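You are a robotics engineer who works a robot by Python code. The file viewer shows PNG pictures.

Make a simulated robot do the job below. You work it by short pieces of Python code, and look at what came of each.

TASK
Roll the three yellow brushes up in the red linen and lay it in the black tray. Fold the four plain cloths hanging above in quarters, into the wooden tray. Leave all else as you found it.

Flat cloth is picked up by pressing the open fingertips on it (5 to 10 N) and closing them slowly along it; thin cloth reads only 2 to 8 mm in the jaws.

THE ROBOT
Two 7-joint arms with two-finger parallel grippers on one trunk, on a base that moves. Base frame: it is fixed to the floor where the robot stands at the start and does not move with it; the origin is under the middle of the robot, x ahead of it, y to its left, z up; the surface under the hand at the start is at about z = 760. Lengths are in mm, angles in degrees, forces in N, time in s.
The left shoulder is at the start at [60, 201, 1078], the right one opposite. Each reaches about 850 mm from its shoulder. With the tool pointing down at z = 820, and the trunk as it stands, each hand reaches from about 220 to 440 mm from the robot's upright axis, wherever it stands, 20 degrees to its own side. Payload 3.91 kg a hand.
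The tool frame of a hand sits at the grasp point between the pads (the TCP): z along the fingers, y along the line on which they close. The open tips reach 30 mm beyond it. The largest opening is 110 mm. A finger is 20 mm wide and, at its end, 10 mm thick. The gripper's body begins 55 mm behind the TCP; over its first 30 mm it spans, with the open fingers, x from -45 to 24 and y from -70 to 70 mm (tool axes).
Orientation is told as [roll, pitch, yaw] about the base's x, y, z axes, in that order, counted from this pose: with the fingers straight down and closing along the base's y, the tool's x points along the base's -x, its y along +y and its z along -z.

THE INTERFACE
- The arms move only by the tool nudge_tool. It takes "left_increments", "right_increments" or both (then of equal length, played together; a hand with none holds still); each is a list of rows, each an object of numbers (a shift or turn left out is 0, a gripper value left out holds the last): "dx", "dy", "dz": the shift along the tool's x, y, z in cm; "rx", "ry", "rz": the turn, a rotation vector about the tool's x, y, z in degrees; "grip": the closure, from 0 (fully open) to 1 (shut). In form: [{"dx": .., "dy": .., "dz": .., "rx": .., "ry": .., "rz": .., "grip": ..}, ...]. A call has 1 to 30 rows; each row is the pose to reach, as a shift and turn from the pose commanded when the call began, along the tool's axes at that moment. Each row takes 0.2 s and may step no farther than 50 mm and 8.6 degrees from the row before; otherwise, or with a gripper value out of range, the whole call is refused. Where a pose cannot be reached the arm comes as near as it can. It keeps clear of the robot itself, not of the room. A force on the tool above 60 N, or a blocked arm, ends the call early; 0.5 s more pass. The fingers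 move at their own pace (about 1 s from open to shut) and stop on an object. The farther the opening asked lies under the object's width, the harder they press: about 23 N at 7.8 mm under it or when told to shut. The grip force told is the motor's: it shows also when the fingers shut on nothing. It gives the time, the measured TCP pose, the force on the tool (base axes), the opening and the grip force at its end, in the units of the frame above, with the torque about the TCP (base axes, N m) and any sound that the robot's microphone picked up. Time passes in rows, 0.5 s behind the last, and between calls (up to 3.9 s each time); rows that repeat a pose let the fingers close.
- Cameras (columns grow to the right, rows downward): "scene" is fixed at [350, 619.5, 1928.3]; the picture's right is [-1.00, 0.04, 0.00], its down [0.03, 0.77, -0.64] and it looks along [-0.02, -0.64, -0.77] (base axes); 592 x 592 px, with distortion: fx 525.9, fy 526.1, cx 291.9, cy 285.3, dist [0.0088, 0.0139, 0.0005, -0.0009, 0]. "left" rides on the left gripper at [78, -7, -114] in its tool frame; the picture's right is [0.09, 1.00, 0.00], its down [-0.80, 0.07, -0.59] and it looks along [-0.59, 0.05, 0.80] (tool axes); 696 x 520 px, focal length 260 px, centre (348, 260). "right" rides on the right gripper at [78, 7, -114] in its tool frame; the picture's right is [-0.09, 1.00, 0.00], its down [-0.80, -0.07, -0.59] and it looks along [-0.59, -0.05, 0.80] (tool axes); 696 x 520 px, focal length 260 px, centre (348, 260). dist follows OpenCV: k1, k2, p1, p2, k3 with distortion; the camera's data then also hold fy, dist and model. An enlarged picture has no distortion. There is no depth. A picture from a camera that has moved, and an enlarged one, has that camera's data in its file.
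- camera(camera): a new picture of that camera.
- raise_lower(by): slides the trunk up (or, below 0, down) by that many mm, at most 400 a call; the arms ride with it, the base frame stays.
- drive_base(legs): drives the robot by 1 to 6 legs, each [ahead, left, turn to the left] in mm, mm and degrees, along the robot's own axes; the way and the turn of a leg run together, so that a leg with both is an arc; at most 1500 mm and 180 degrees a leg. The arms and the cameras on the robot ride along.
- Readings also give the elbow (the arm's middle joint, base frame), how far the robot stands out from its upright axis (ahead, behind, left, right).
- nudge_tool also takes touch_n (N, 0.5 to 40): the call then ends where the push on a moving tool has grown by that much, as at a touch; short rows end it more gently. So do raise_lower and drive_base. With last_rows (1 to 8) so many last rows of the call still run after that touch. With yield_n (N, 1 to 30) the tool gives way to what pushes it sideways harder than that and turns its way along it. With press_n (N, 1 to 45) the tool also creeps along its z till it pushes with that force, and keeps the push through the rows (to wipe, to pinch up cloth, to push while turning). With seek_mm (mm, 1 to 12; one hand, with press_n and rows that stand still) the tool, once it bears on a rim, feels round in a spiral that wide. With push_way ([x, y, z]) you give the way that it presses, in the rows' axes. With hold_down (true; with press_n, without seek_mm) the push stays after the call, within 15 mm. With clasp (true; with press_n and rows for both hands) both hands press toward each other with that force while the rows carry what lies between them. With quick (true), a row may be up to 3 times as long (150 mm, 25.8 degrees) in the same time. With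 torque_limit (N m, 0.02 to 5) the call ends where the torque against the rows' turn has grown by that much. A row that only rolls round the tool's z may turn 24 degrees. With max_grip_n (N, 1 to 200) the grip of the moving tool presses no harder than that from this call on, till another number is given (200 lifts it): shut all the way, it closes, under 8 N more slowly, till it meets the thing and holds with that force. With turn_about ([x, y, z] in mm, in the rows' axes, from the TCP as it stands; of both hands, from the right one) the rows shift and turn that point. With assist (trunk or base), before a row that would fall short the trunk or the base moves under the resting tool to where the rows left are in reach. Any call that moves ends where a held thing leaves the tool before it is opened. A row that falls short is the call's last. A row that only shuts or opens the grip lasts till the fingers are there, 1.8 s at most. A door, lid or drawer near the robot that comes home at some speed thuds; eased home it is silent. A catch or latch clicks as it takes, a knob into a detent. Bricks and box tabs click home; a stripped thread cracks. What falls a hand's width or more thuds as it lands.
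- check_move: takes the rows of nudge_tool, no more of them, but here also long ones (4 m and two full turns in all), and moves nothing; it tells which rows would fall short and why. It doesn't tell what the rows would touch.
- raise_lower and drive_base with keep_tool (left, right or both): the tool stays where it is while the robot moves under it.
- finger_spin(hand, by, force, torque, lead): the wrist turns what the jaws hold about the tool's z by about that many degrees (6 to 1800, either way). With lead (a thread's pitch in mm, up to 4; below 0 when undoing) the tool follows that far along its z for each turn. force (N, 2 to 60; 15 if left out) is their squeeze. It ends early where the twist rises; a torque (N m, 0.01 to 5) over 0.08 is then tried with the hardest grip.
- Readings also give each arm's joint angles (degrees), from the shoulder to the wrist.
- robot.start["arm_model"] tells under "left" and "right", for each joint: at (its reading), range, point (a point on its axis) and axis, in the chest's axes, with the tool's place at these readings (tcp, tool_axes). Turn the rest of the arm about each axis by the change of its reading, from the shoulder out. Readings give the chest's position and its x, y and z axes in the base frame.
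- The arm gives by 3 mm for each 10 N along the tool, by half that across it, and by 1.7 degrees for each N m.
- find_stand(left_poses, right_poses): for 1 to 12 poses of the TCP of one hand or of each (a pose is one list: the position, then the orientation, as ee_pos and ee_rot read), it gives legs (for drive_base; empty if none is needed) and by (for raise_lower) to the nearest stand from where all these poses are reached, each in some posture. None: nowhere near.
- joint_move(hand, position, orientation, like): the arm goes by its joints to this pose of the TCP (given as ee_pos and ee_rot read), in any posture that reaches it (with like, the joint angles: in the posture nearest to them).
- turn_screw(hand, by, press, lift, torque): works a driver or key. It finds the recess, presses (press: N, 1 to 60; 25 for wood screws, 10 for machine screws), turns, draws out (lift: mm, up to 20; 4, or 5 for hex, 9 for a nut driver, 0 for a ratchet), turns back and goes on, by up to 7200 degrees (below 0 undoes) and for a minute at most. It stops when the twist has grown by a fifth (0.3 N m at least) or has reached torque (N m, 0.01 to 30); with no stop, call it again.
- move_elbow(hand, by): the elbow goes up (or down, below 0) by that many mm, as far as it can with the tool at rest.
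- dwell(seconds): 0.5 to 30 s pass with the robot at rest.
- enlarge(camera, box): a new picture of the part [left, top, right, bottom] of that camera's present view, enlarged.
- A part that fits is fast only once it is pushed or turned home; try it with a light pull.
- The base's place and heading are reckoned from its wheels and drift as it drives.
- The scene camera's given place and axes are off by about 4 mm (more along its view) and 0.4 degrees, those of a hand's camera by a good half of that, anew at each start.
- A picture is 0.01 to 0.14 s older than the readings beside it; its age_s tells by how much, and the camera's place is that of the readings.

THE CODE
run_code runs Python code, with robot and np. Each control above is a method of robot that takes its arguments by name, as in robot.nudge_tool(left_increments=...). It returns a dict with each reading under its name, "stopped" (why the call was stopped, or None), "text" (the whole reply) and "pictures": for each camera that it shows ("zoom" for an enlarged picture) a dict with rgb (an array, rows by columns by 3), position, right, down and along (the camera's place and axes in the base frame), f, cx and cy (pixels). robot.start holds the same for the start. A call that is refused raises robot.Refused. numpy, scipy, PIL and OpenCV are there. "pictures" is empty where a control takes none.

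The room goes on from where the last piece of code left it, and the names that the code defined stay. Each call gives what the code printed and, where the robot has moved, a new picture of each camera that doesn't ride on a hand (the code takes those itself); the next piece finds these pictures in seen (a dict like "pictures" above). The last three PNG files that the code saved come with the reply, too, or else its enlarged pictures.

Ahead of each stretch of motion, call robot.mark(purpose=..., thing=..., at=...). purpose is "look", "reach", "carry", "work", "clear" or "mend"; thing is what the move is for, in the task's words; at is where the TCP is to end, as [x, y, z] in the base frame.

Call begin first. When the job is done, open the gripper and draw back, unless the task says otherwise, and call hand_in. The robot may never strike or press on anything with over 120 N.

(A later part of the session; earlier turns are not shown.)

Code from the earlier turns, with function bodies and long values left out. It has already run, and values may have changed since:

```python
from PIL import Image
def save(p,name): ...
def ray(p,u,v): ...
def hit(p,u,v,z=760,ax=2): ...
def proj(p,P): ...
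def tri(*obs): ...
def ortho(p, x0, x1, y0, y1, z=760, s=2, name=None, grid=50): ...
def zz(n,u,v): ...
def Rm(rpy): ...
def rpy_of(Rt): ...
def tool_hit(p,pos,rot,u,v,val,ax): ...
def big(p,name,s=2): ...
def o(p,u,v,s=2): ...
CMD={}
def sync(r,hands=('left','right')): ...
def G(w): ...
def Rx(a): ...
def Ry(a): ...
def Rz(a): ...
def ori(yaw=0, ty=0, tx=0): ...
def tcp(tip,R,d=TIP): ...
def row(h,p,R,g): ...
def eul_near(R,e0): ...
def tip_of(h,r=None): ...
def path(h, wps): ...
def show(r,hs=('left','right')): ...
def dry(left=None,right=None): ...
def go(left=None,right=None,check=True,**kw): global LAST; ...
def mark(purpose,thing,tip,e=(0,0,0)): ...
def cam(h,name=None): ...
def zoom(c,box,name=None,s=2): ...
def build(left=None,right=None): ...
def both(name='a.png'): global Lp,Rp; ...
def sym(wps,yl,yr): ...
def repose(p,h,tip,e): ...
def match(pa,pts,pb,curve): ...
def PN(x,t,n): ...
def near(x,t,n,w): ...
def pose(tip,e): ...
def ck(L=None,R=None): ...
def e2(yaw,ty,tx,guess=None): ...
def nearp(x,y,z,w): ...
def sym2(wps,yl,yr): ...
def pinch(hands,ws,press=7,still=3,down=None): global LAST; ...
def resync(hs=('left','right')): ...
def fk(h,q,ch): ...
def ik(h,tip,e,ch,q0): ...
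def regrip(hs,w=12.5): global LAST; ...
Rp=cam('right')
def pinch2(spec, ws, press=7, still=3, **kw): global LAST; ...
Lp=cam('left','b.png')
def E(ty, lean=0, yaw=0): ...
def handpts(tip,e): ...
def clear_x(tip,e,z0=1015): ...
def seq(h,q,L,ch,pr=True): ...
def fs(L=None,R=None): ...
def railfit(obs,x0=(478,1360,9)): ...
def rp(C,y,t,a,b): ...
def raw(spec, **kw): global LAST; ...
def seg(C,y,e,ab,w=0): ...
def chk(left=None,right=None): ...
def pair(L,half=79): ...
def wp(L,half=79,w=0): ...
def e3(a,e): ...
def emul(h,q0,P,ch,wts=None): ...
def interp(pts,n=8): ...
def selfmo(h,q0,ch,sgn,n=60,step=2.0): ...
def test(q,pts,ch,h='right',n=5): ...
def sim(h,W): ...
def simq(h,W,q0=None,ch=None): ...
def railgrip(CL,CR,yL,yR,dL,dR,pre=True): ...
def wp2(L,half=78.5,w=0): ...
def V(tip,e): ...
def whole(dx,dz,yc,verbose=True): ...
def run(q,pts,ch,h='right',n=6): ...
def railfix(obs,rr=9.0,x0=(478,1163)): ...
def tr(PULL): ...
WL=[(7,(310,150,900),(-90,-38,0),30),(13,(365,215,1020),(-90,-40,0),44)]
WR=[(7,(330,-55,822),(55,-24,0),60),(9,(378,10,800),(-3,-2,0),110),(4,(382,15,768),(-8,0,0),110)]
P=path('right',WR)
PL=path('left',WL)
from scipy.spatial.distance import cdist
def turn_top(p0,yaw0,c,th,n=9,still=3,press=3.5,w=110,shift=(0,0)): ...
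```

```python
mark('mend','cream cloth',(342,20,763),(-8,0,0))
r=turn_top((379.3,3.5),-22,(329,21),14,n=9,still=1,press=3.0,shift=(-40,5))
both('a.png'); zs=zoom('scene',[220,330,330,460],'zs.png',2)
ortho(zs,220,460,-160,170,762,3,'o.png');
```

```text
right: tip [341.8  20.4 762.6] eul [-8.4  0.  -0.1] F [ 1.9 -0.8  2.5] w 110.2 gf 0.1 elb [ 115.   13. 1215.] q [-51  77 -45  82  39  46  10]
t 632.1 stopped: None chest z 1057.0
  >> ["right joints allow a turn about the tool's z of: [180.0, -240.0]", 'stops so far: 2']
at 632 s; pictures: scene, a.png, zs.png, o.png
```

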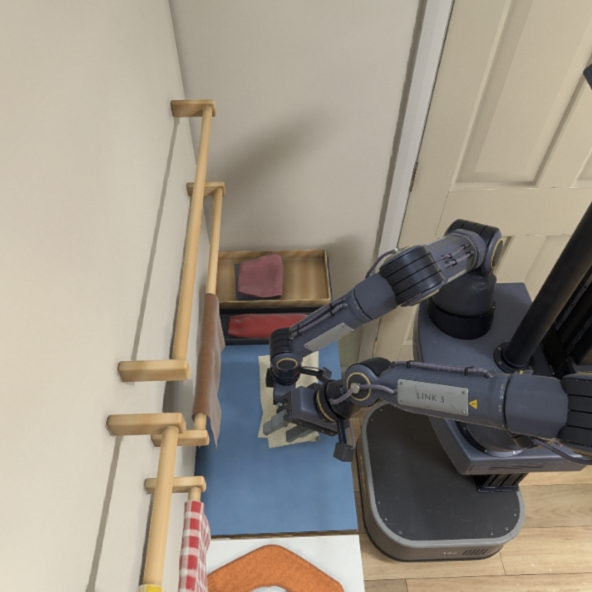

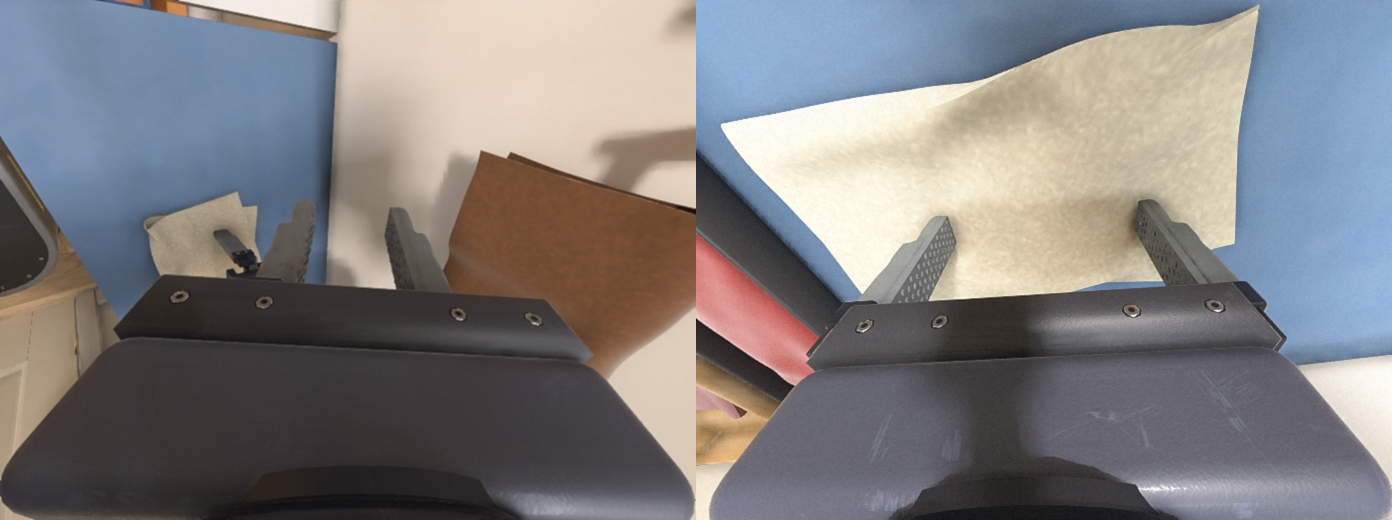

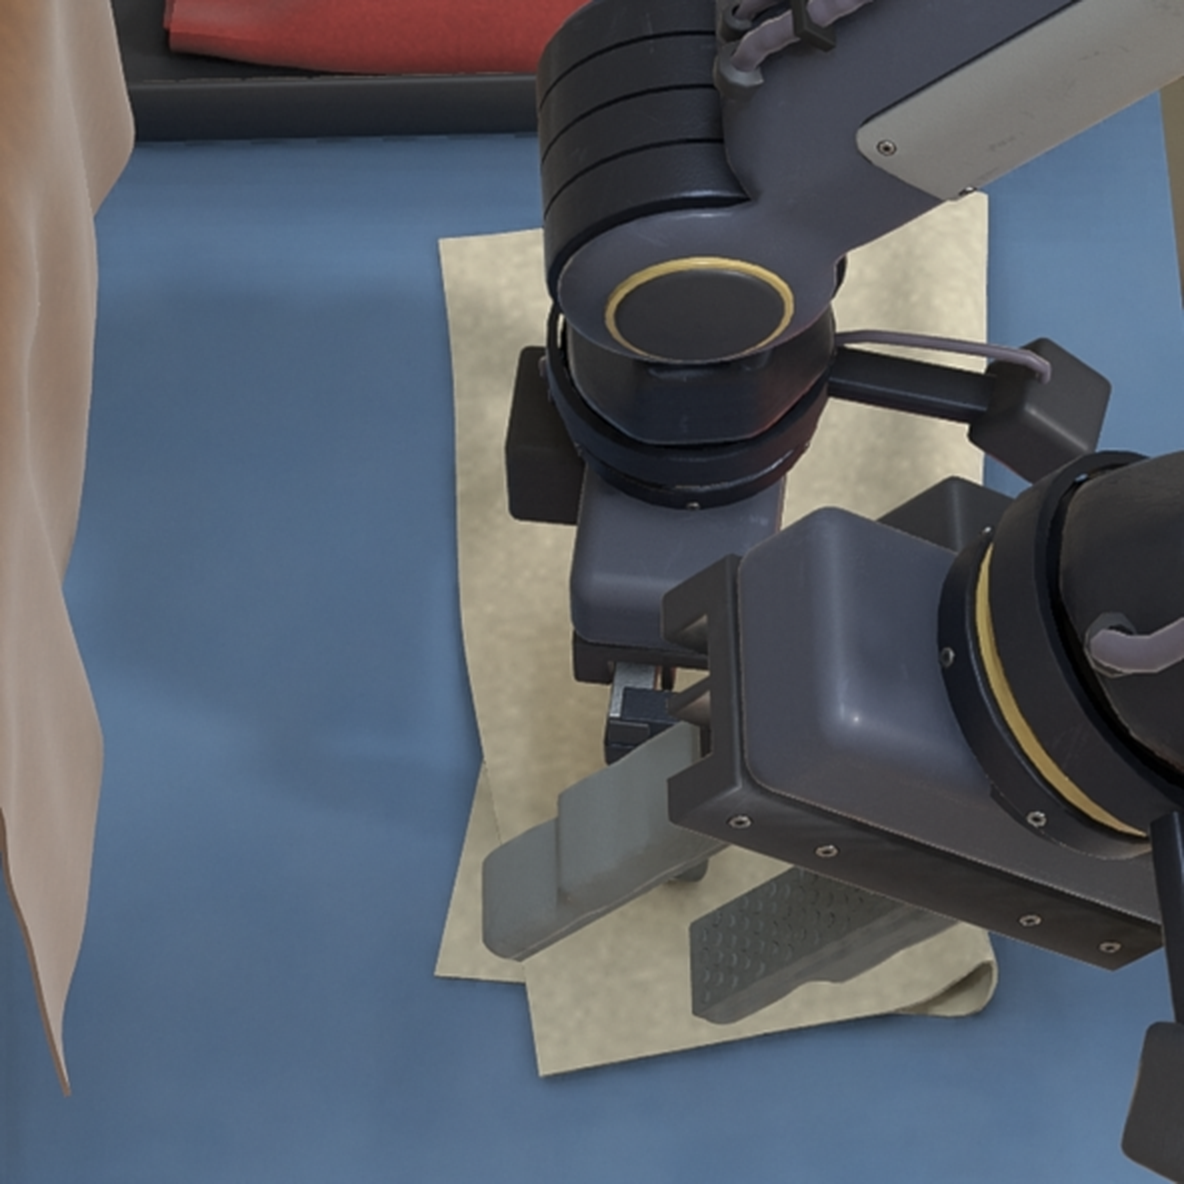

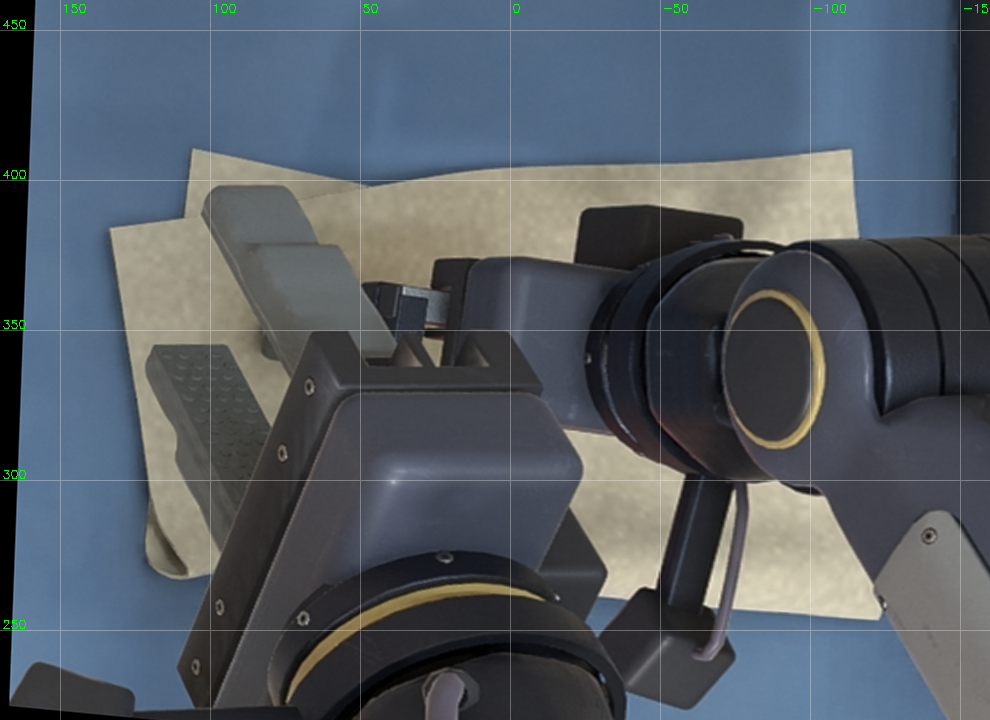

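```python
WR=[(3,(343,17,785),(-8,-1,0),100),(8,(395,-90,795),(-4,-9,0),10),(4,(412,-106,780),(-2,-10,0),0)]
WL=[(3,(364,210,1000),(-90,-38,0),36),(8,(400,125,830),(-90,-18,0),0),(4,(414,105,780),(-90,-10,0),0)]
sim('right',WR); sim('left',WL)
P=path('right',WR); PL=path('left',WL)
print([clear_x(v[:3],v[3:6],1030) for v in PL],[clear_x(v[:3],v[3:6],1030) for v in P])
print([round(handpts(a[:3],a[3:6])[:,1].min()-handpts(v[:3],v[3:6])[:,1].max()) for a,v in zip(PL,P)])
if dry(left=WL,right=WR):
    mark('mend','cream cloth',(412,-106,780),(-2,-10,0))
    r=go(left=WL,right=WR); both('a.png'); zs=zoom('scene',[220,330,330,460],'zs.png',2)
    Image.fromarray(np.hstack([ortho(Lp,340,450,50,160,761.5,5,grid=10),ortho(Rp,340,450,-160,-50,761.5,5,grid=10)])).save('o.png')
```

```text
right elb y -64..13 x<=159 z>=1218 end [ 160.  -64. 1237.] qend [-37  69 -45  86  36  34 -12] qmin [-52  68 -47  82  36  34 -12] qmax [-37  77 -45  89  39  47  10]
left elb y 314..365 x<=205 z>=1171 end [ 206.  315. 1171.] qend [ 13  65  34  86 -74  53 -33] qmin [ 13  15  34  86 -83  32 -33] qmax [ 32  65  44 118 -74  53 -21]
[364, 365, 367, 371, 378, 387, 389, 393, 391, 373, 379, 392, 401, 408, 416] [394, 393, 392, 391, 391, 392, 395, 398, 401, 405, 408, 411, 411, 413, 415]
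[54, 54, 53, 54, 56, 60, 65, 69, 73, 76, 76, 76, 75, 74, 73]
check: every row is in reach
left: tip [413.6 105.2 780.2] eul [-90.1  -9.9  -0.1] F [0.2 0.1 0.1] w 1.0 gf 0.1 elb [ 205.  315. 1174.] q [ 13  64  34  87 -74  53 -33]
right: tip [ 412.6 -105.8  778.6] eul [-1.8 -9.8 -0. ] F [1.1 0.  0. ] w 61.5 gf 0.1 elb [ 159.  -65. 1238.] q [-37  69 -45  86  36  34 -12]
t 635.7 stopped: None chest z 1058.4
  >> ["left joints allow a turn about the tool's z of: [140.0, -270.0]", "right joints allow a turn about the tool's z of: [200.0, -230.0]", 'stops so far: 2']
at 637 s; pictures: scene, a.png, zs.png, o.png
```

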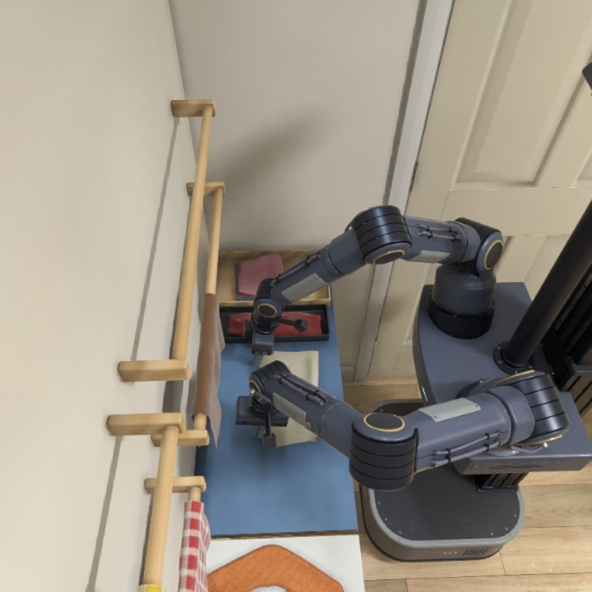

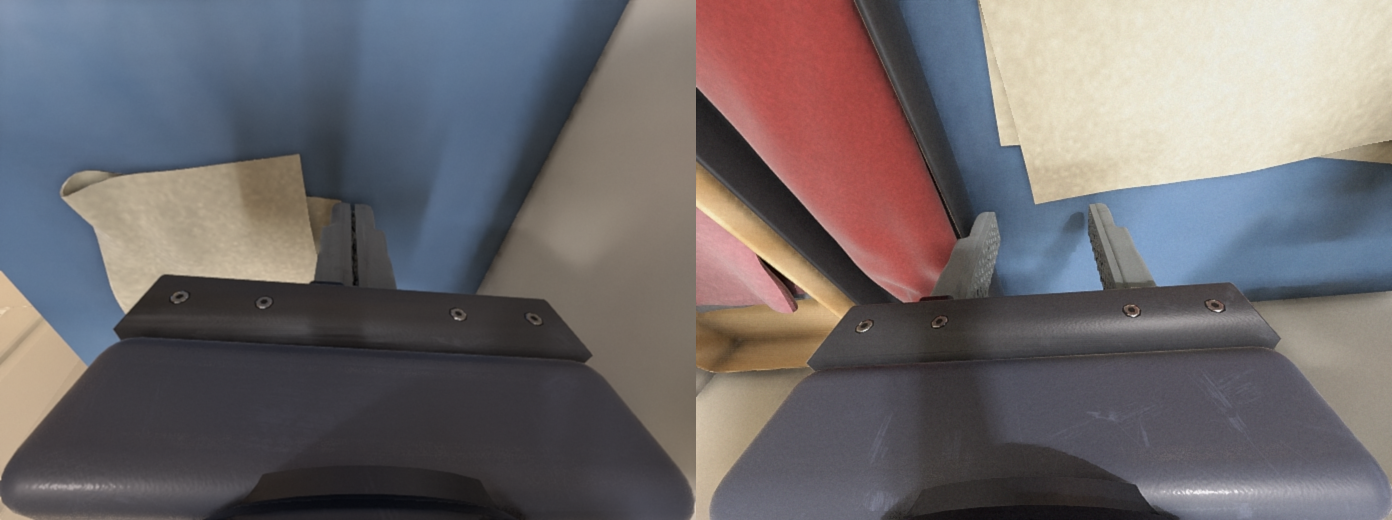

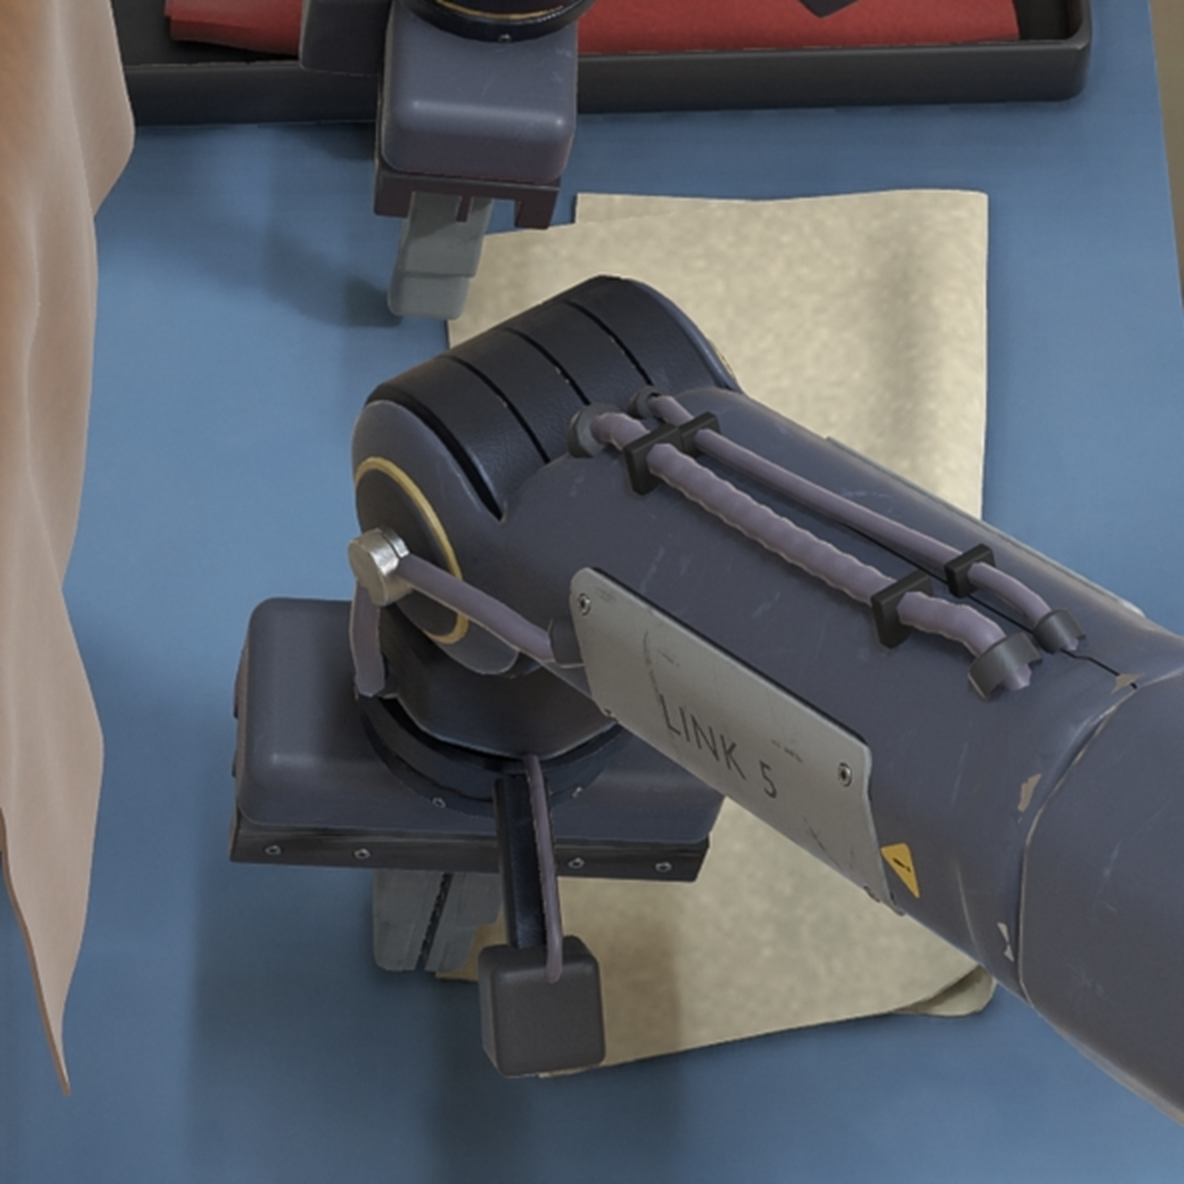

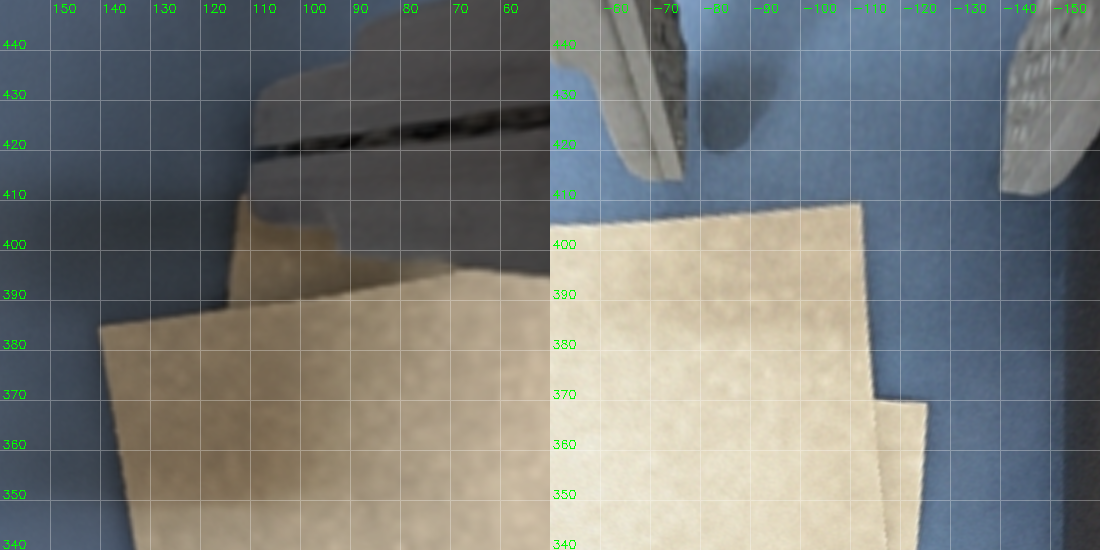

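```python
z=zoom('scene',[205,225,335,355],'z.png')
mark('mend','cream cloth',(407,-104,765),(-2,-10,0))
r=go(left=[(2,(413,105,778),(-90,-10,0),0),(4,(411,104,765.5),(-90,-10,0),0)],right=[(3,(410,-104,779),(-2,-10,0),0),(3,(407,-104,765.5),(-2,-10,0),0)],max_grip_n=200)
both('a.png')
Image.fromarray(np.hstack([ortho(Lp,340,450,50,160,761.5,5,grid=10),ortho(Rp,340,450,-160,-50,761.5,5,grid=10)])).save('o.png')
```

```text
left: tip [410.7 103.3 765.3] eul [-90.1  -9.9  -0.1] F [ 0.1 -0.1  0.1] w 1.0 gf 0.0 elb [ 209.  315. 1164.] q [ 14  66  34  87 -76  52 -31]
right: tip [ 407.7 -103.7  764. ] eul [-1.7 -9.7 -0.1] F [ 0.9 -0.3  0.4] w 0.0 gf 17.8 elb [ 163.  -65. 1232.] q [-37  70 -44  87  37  32 -12]
t 640.8 stopped: None chest z 1057.8
  >> ["left joints allow a turn about the tool's z of: [140.0, -270.0]", "right joints allow a turn about the tool's z of: [200.0, -230.0]", 'stops so far: 2']
at 641 s; pictures: scene, z.png, a.png, o.png
```

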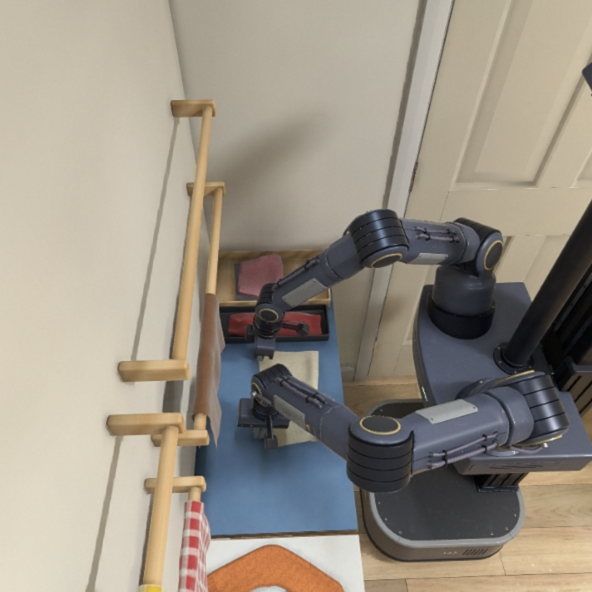

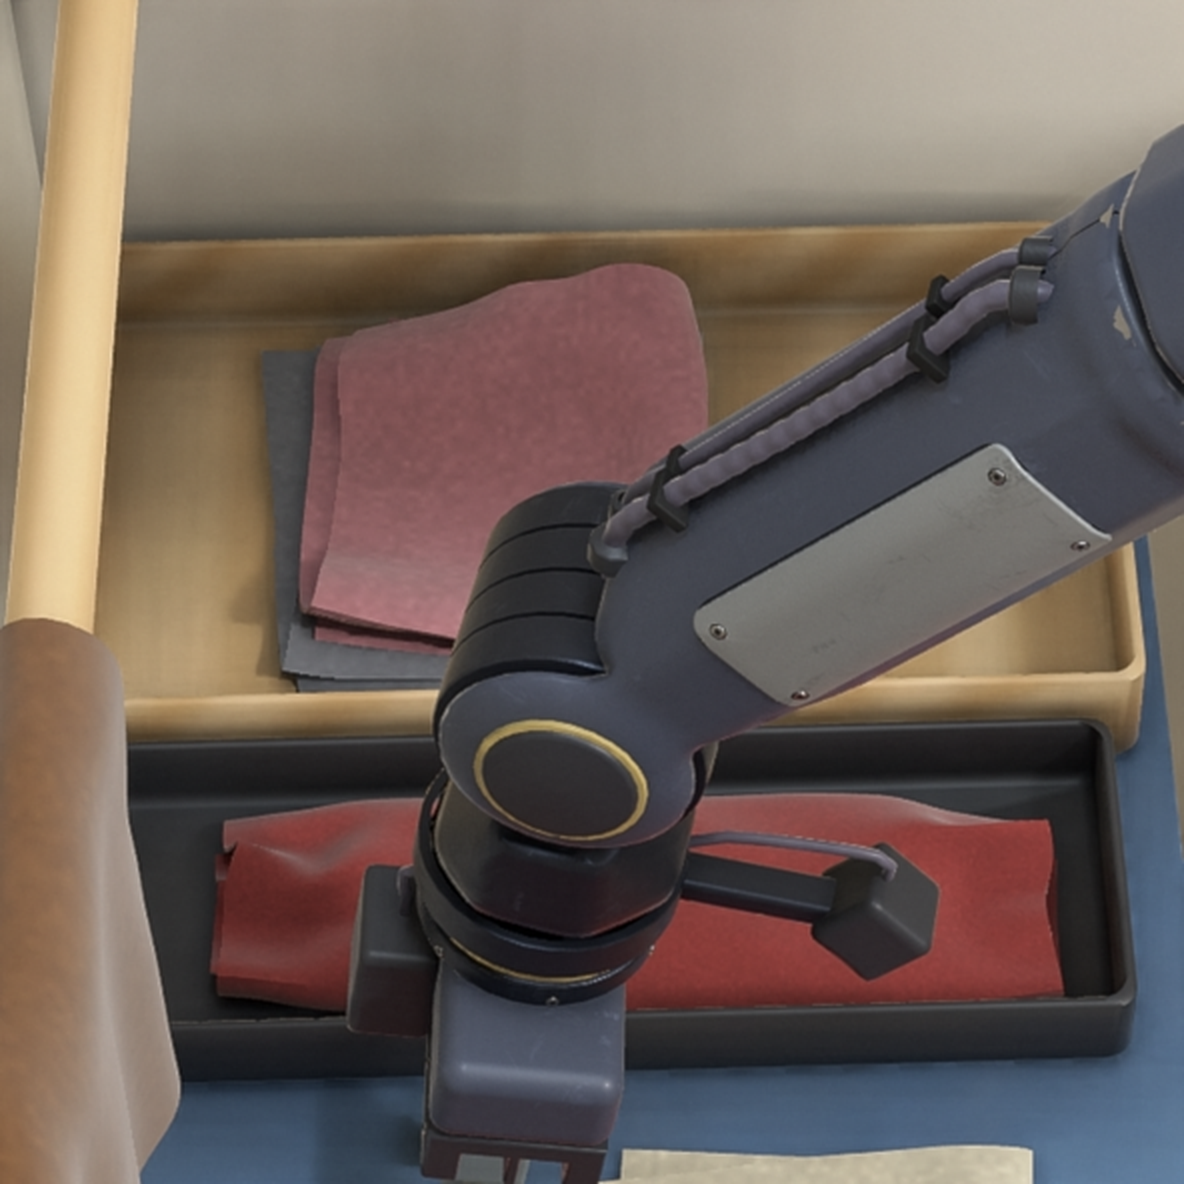

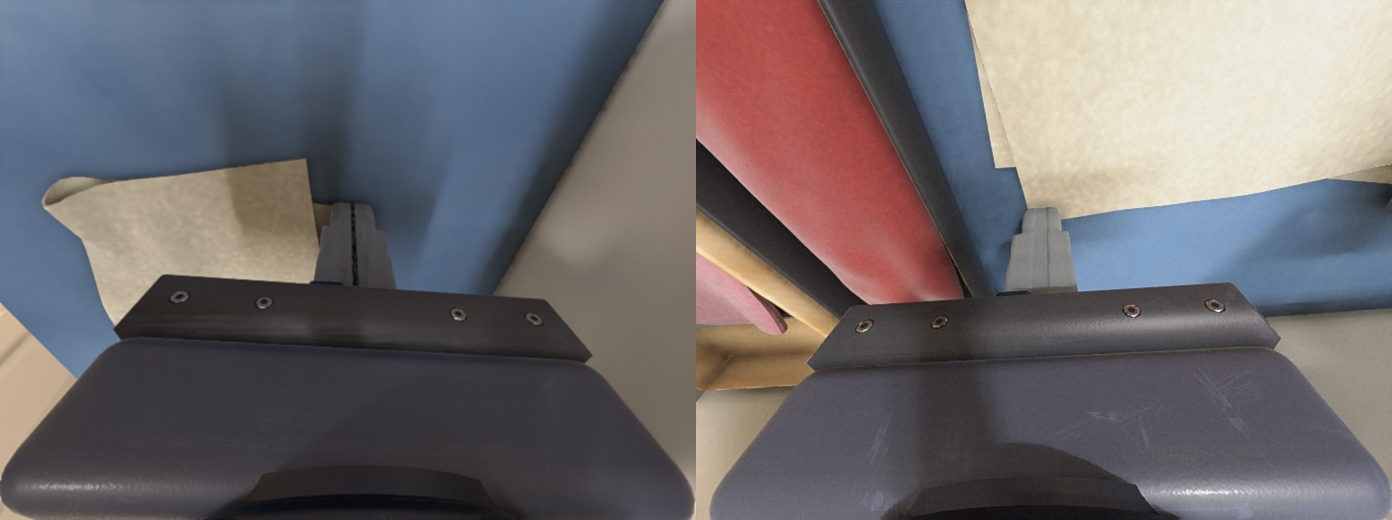

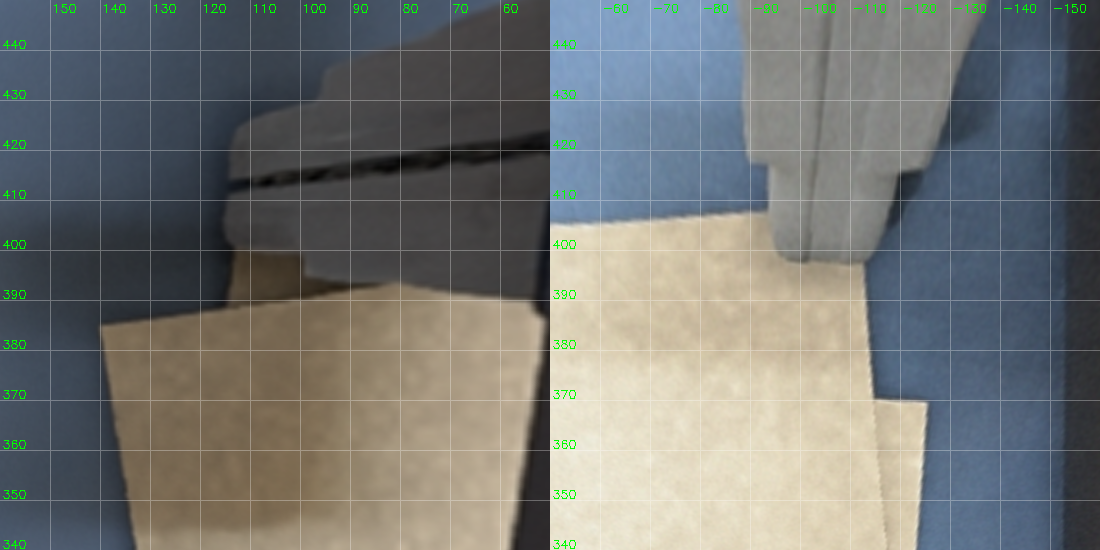

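```python
eL2,eR2=(-90,-10,0),(-2,-10,0)
def apart(pL,pR,dL,dR,n=8,still=3,press=3):
    ks=[0]*still+list(range(1,n+1))+[n]
    r=raw({'left':[(np.array(pL)+np.array(dL)*k/n,eL2,0) for k in ks],'right':[(np.array(pR)+np.array(dR)*k/n,eR2,0) for k in ks]},press_n=press)
    sync(r,('left','right'))
    for h in ('left','right'): CMD[h][2]=G(0)
    return r
mark('mend','cream cloth',(407,-112,762),eR2)
r=apart((413,104,765),(407,-104,765),(0,12,0),(0,-8,0))
both('a.png'); zs=zoom('scene',[220,330,330,460],'zs.png',2)
Image.fromarray(np.hstack([ortho(Lp,250,450,50,160,761.5,4,grid=10),ortho(Rp,250,450,-160,-50,761.5,4,grid=10)])).save('o.png')
```

```text
left: tip [413.3 115.9 763.4] eul [-90.1  -9.9  -0.2] F [ 0.1 -1.1  2.5] w 0.7 gf 0.2 elb [ 206.  322. 1163.] q [ 15  65  34  87 -76  52 -33]
right: tip [ 407.9 -111.6  763.5] eul [-1.7 -9.7  0. ] F [0.3 1.4 6.2] w 0.0 gf 17.8 elb [ 166.  -71. 1232.] q [-36  70 -43  87  36  31 -13]
t 643.5 stopped: None chest z 1057.8
  >> ["left joints allow a turn about the tool's z of: [140.0, -280.0]", "right joints allow a turn about the tool's z of: [200.0, -230.0]", 'stops so far: 2']
at 644 s; pictures: scene, a.png, zs.png, o.png
```

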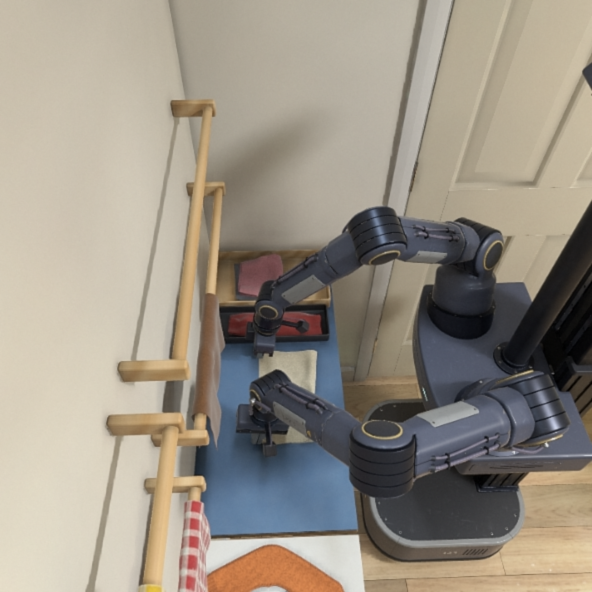

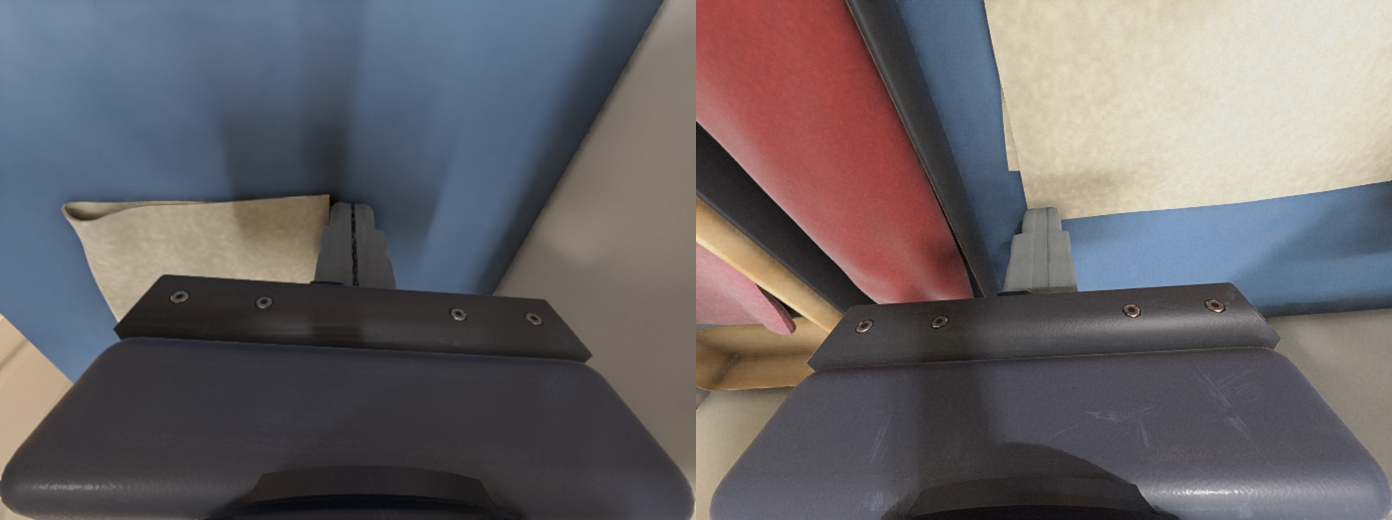

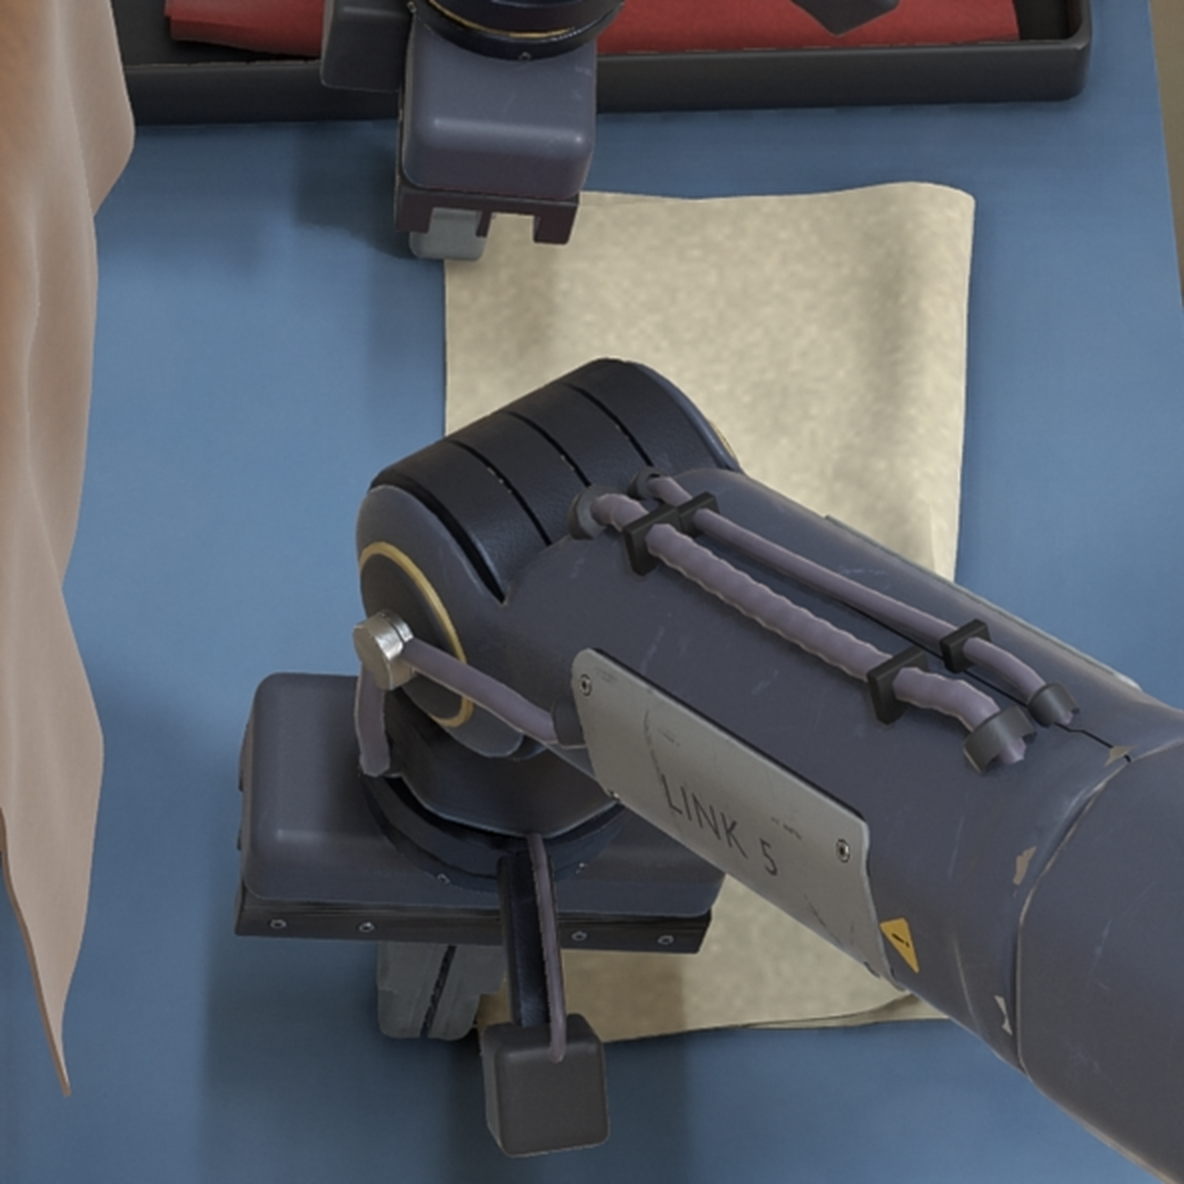

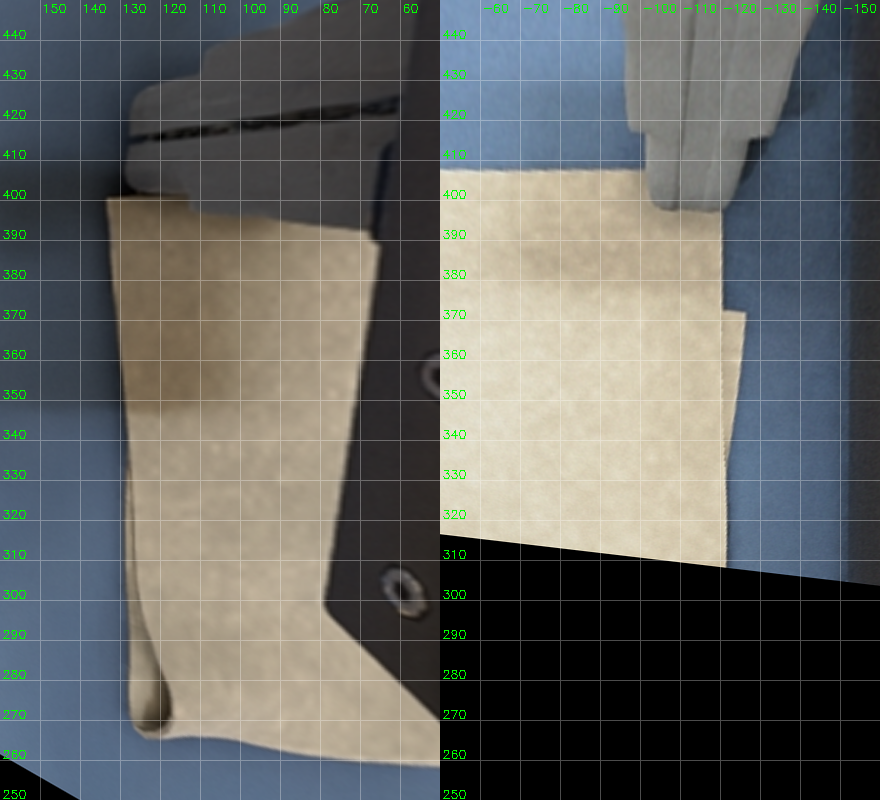

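```python
mark('mend','cream cloth',(399,-115,762),eR2)
pL,pR=tip_of('left'),tip_of('right')
r=apart(pL,pR,(0,9,0),(-8,-3,0),n=6,still=1)
both('a.png'); zs=zoom('scene',[220,330,330,460],'zs.png',2)
Image.fromarray(np.hstack([ortho(Lp,250,450,50,160,761.5,4,grid=10),ortho(Rp,250,450,-160,-50,761.5,4,grid=10)])).save('o.png')
```

```text
left: tip [413.2 124.8 763.4] eul [-90.1  -9.9  -0.1] F [ 0.  -1.1  2.5] w 0.7 gf 0.2 elb [ 203.   327.9 1165. ] q [ 16  65  34  87 -76  51 -34]
right: tip [ 400.2 -115.   763.6] eul [ -2.3 -10.4  -0.1] F [2.4 0.4 4.4] w 0.0 gf 17.9 elb [ 163.  -73. 1238.] q [-36  68 -43  90  37  29 -14]
t 645.3 stopped: None chest z 1057.8
  >> ["left joints allow a turn about the tool's z of: [140.0, -280.0]", "right joints allow a turn about the tool's z of: [200.0, -230.0]", 'stops so far: 2']
at 645 s; pictures: scene, a.png, zs.png, o.png
```

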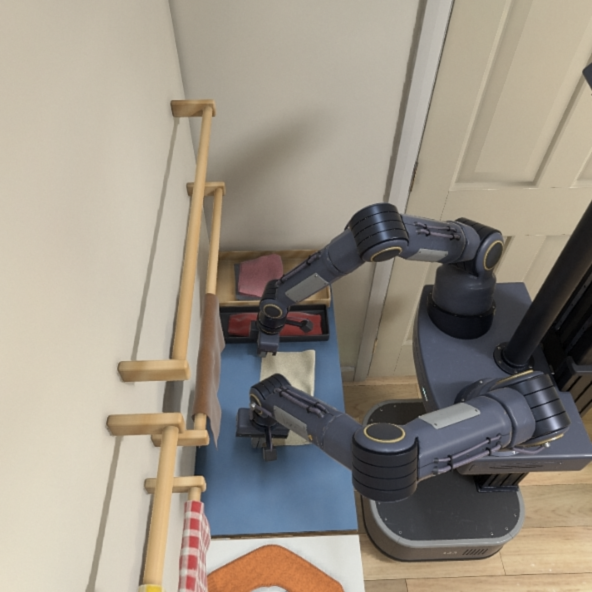

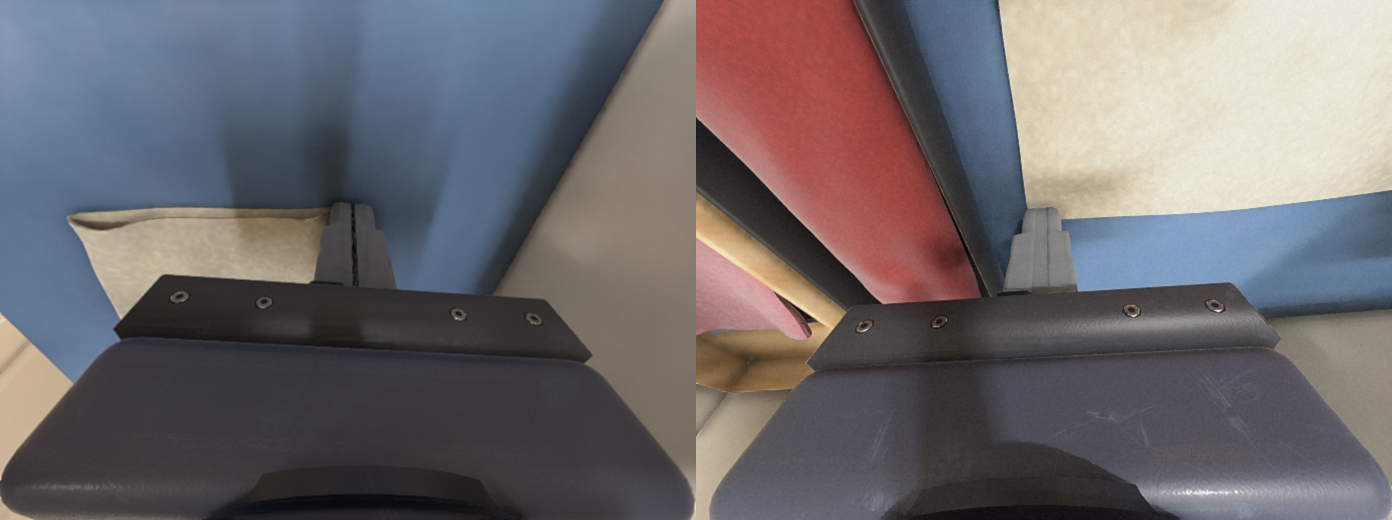

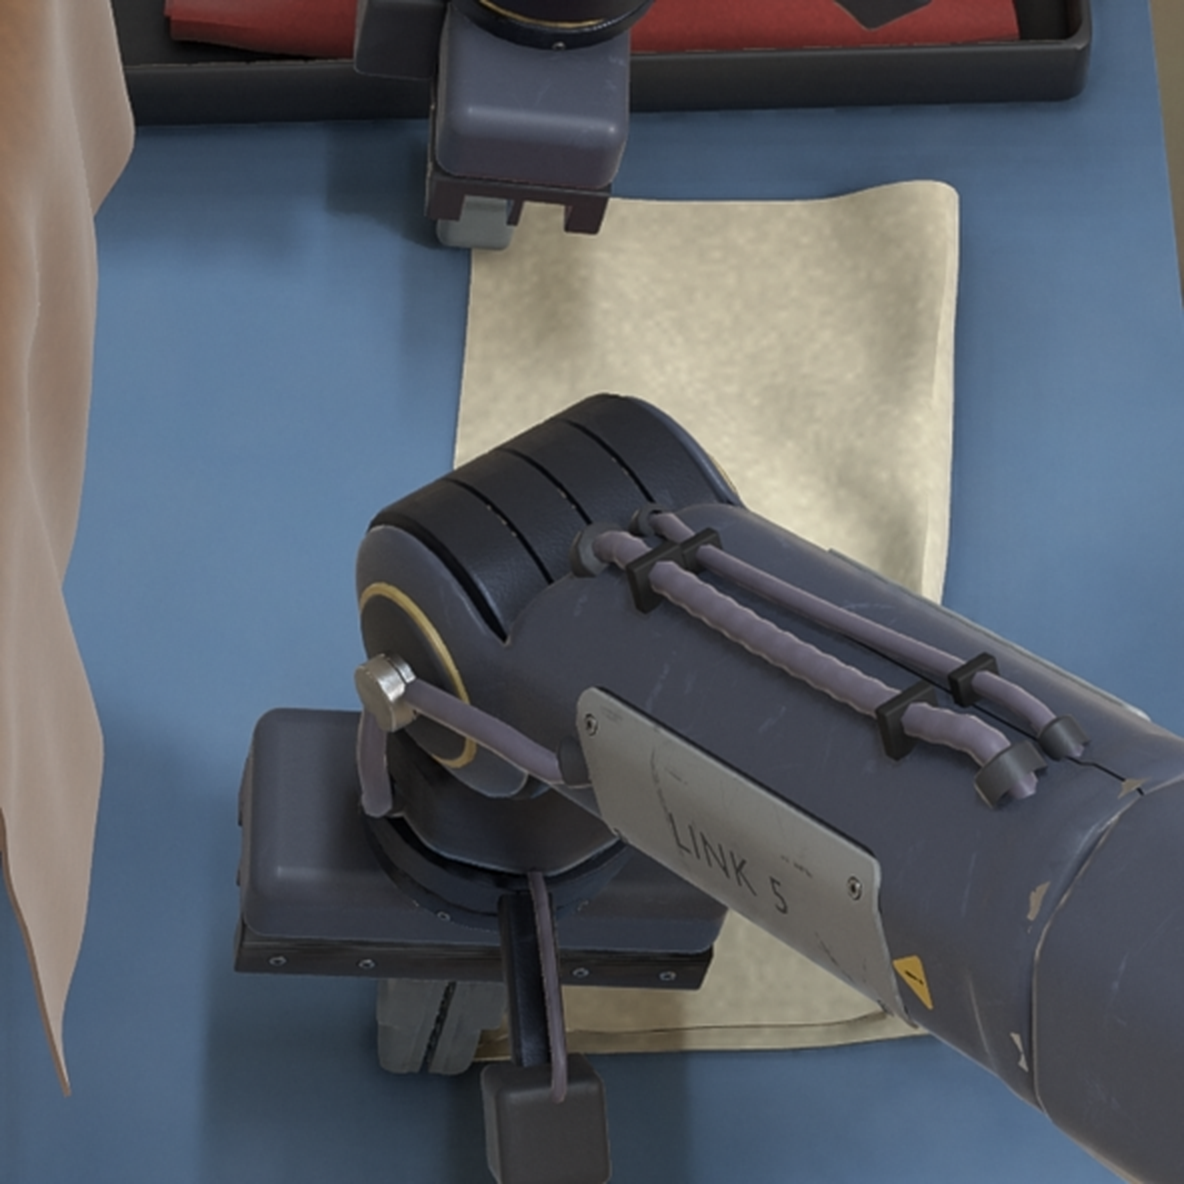

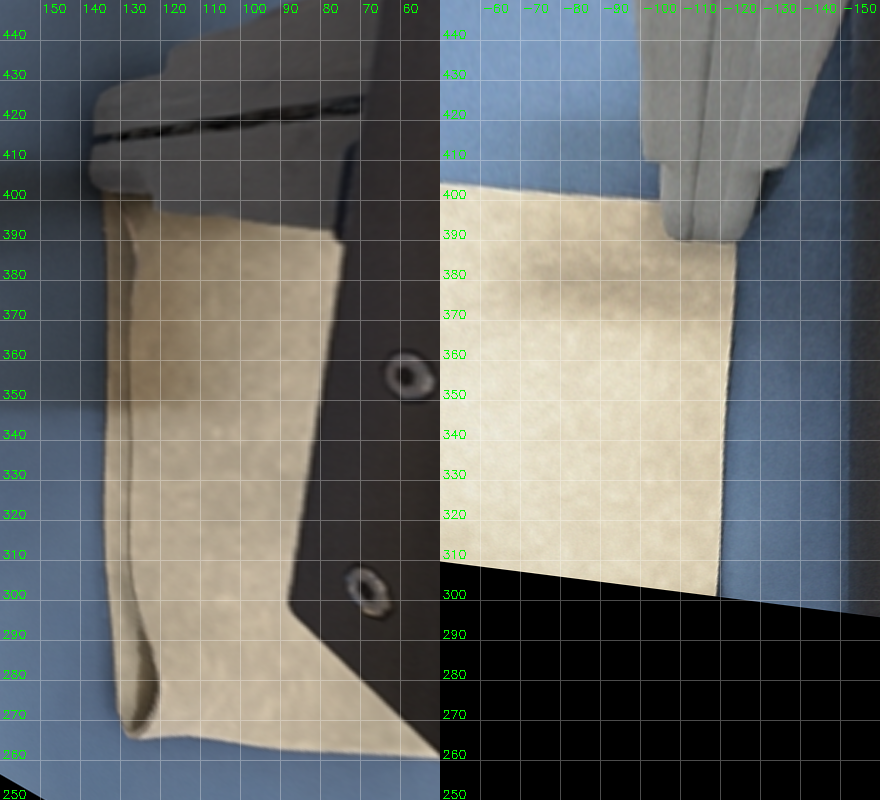

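```python
WR=[(3,(398,-112,786),(-2,-9,0),0),(3,(365,-80,802),(-2,-6,0),15),(7,(278,5,795),(-2,0,0),78)]
WL=[(3,(413,127,790),(-90,-11,0),5),(10,(365,215,1020),(-90,-40,0),44)]
sim('right',WR); sim('left',WL)
PL=path('left',WL); print([clear_x(v[:3],v[3:6],1030) for v in PL])
mark('reach','cream cloth',(278,5,795),(-2,0,0))
r=go(left=WL,right=WR)
both('a.png'); zs=zoom('scene',[220,330,330,460],'zs.png',2)
ortho(Rp,220,460,-160,170,763,3,'o.png');
```

```text
right elb y -72..1 x<=162 z>=1240 end [  77.    2. 1269.] qend [-58  68 -43  99  37  40   3] qmin [-58  66 -46  89  35  30 -13] qmax [-36  68 -43  99  37  40   3]
left elb y 328..370 x<=202 z>=1166 end [ -20.  359. 1348.] qend [ 35  15  47 118 -74  32 -30] qmin [ 16  15  34  87 -78  32 -34] qmax [ 35  65  47 118 -74  52 -27]
[414, 413, 410, 408, 402, 393, 414, 413, 407, 393, 381, 371, 364]
left: tip [ 363.7  214.2 1018.6] eul [-89.7 -40.    0.1] F [ 0.  -0.2 -0.3] w 44.5 gf 0.0 elb [ -22.  355. 1350.] q [ 34  14  46 118 -74  32 -30]
right: tip [277.3   4.7 795.1] eul [-1.7  0.2  0.1] F [ 1.2 -0.1 -0.1] w 77.9 gf 0.0 elb [  76.   -1. 1270.] q [-58  67 -43  99  37  40   3]
t 648.5 stopped: None chest z 1057.7
  >> ["left joints allow a turn about the tool's z of: [140.0, -200.0]", "right joints allow a turn about the tool's z of: [190.0, -250.0]", 'stops so far: 2']
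at 648 s; pictures: scene, a.png, zs.png, o.png
```

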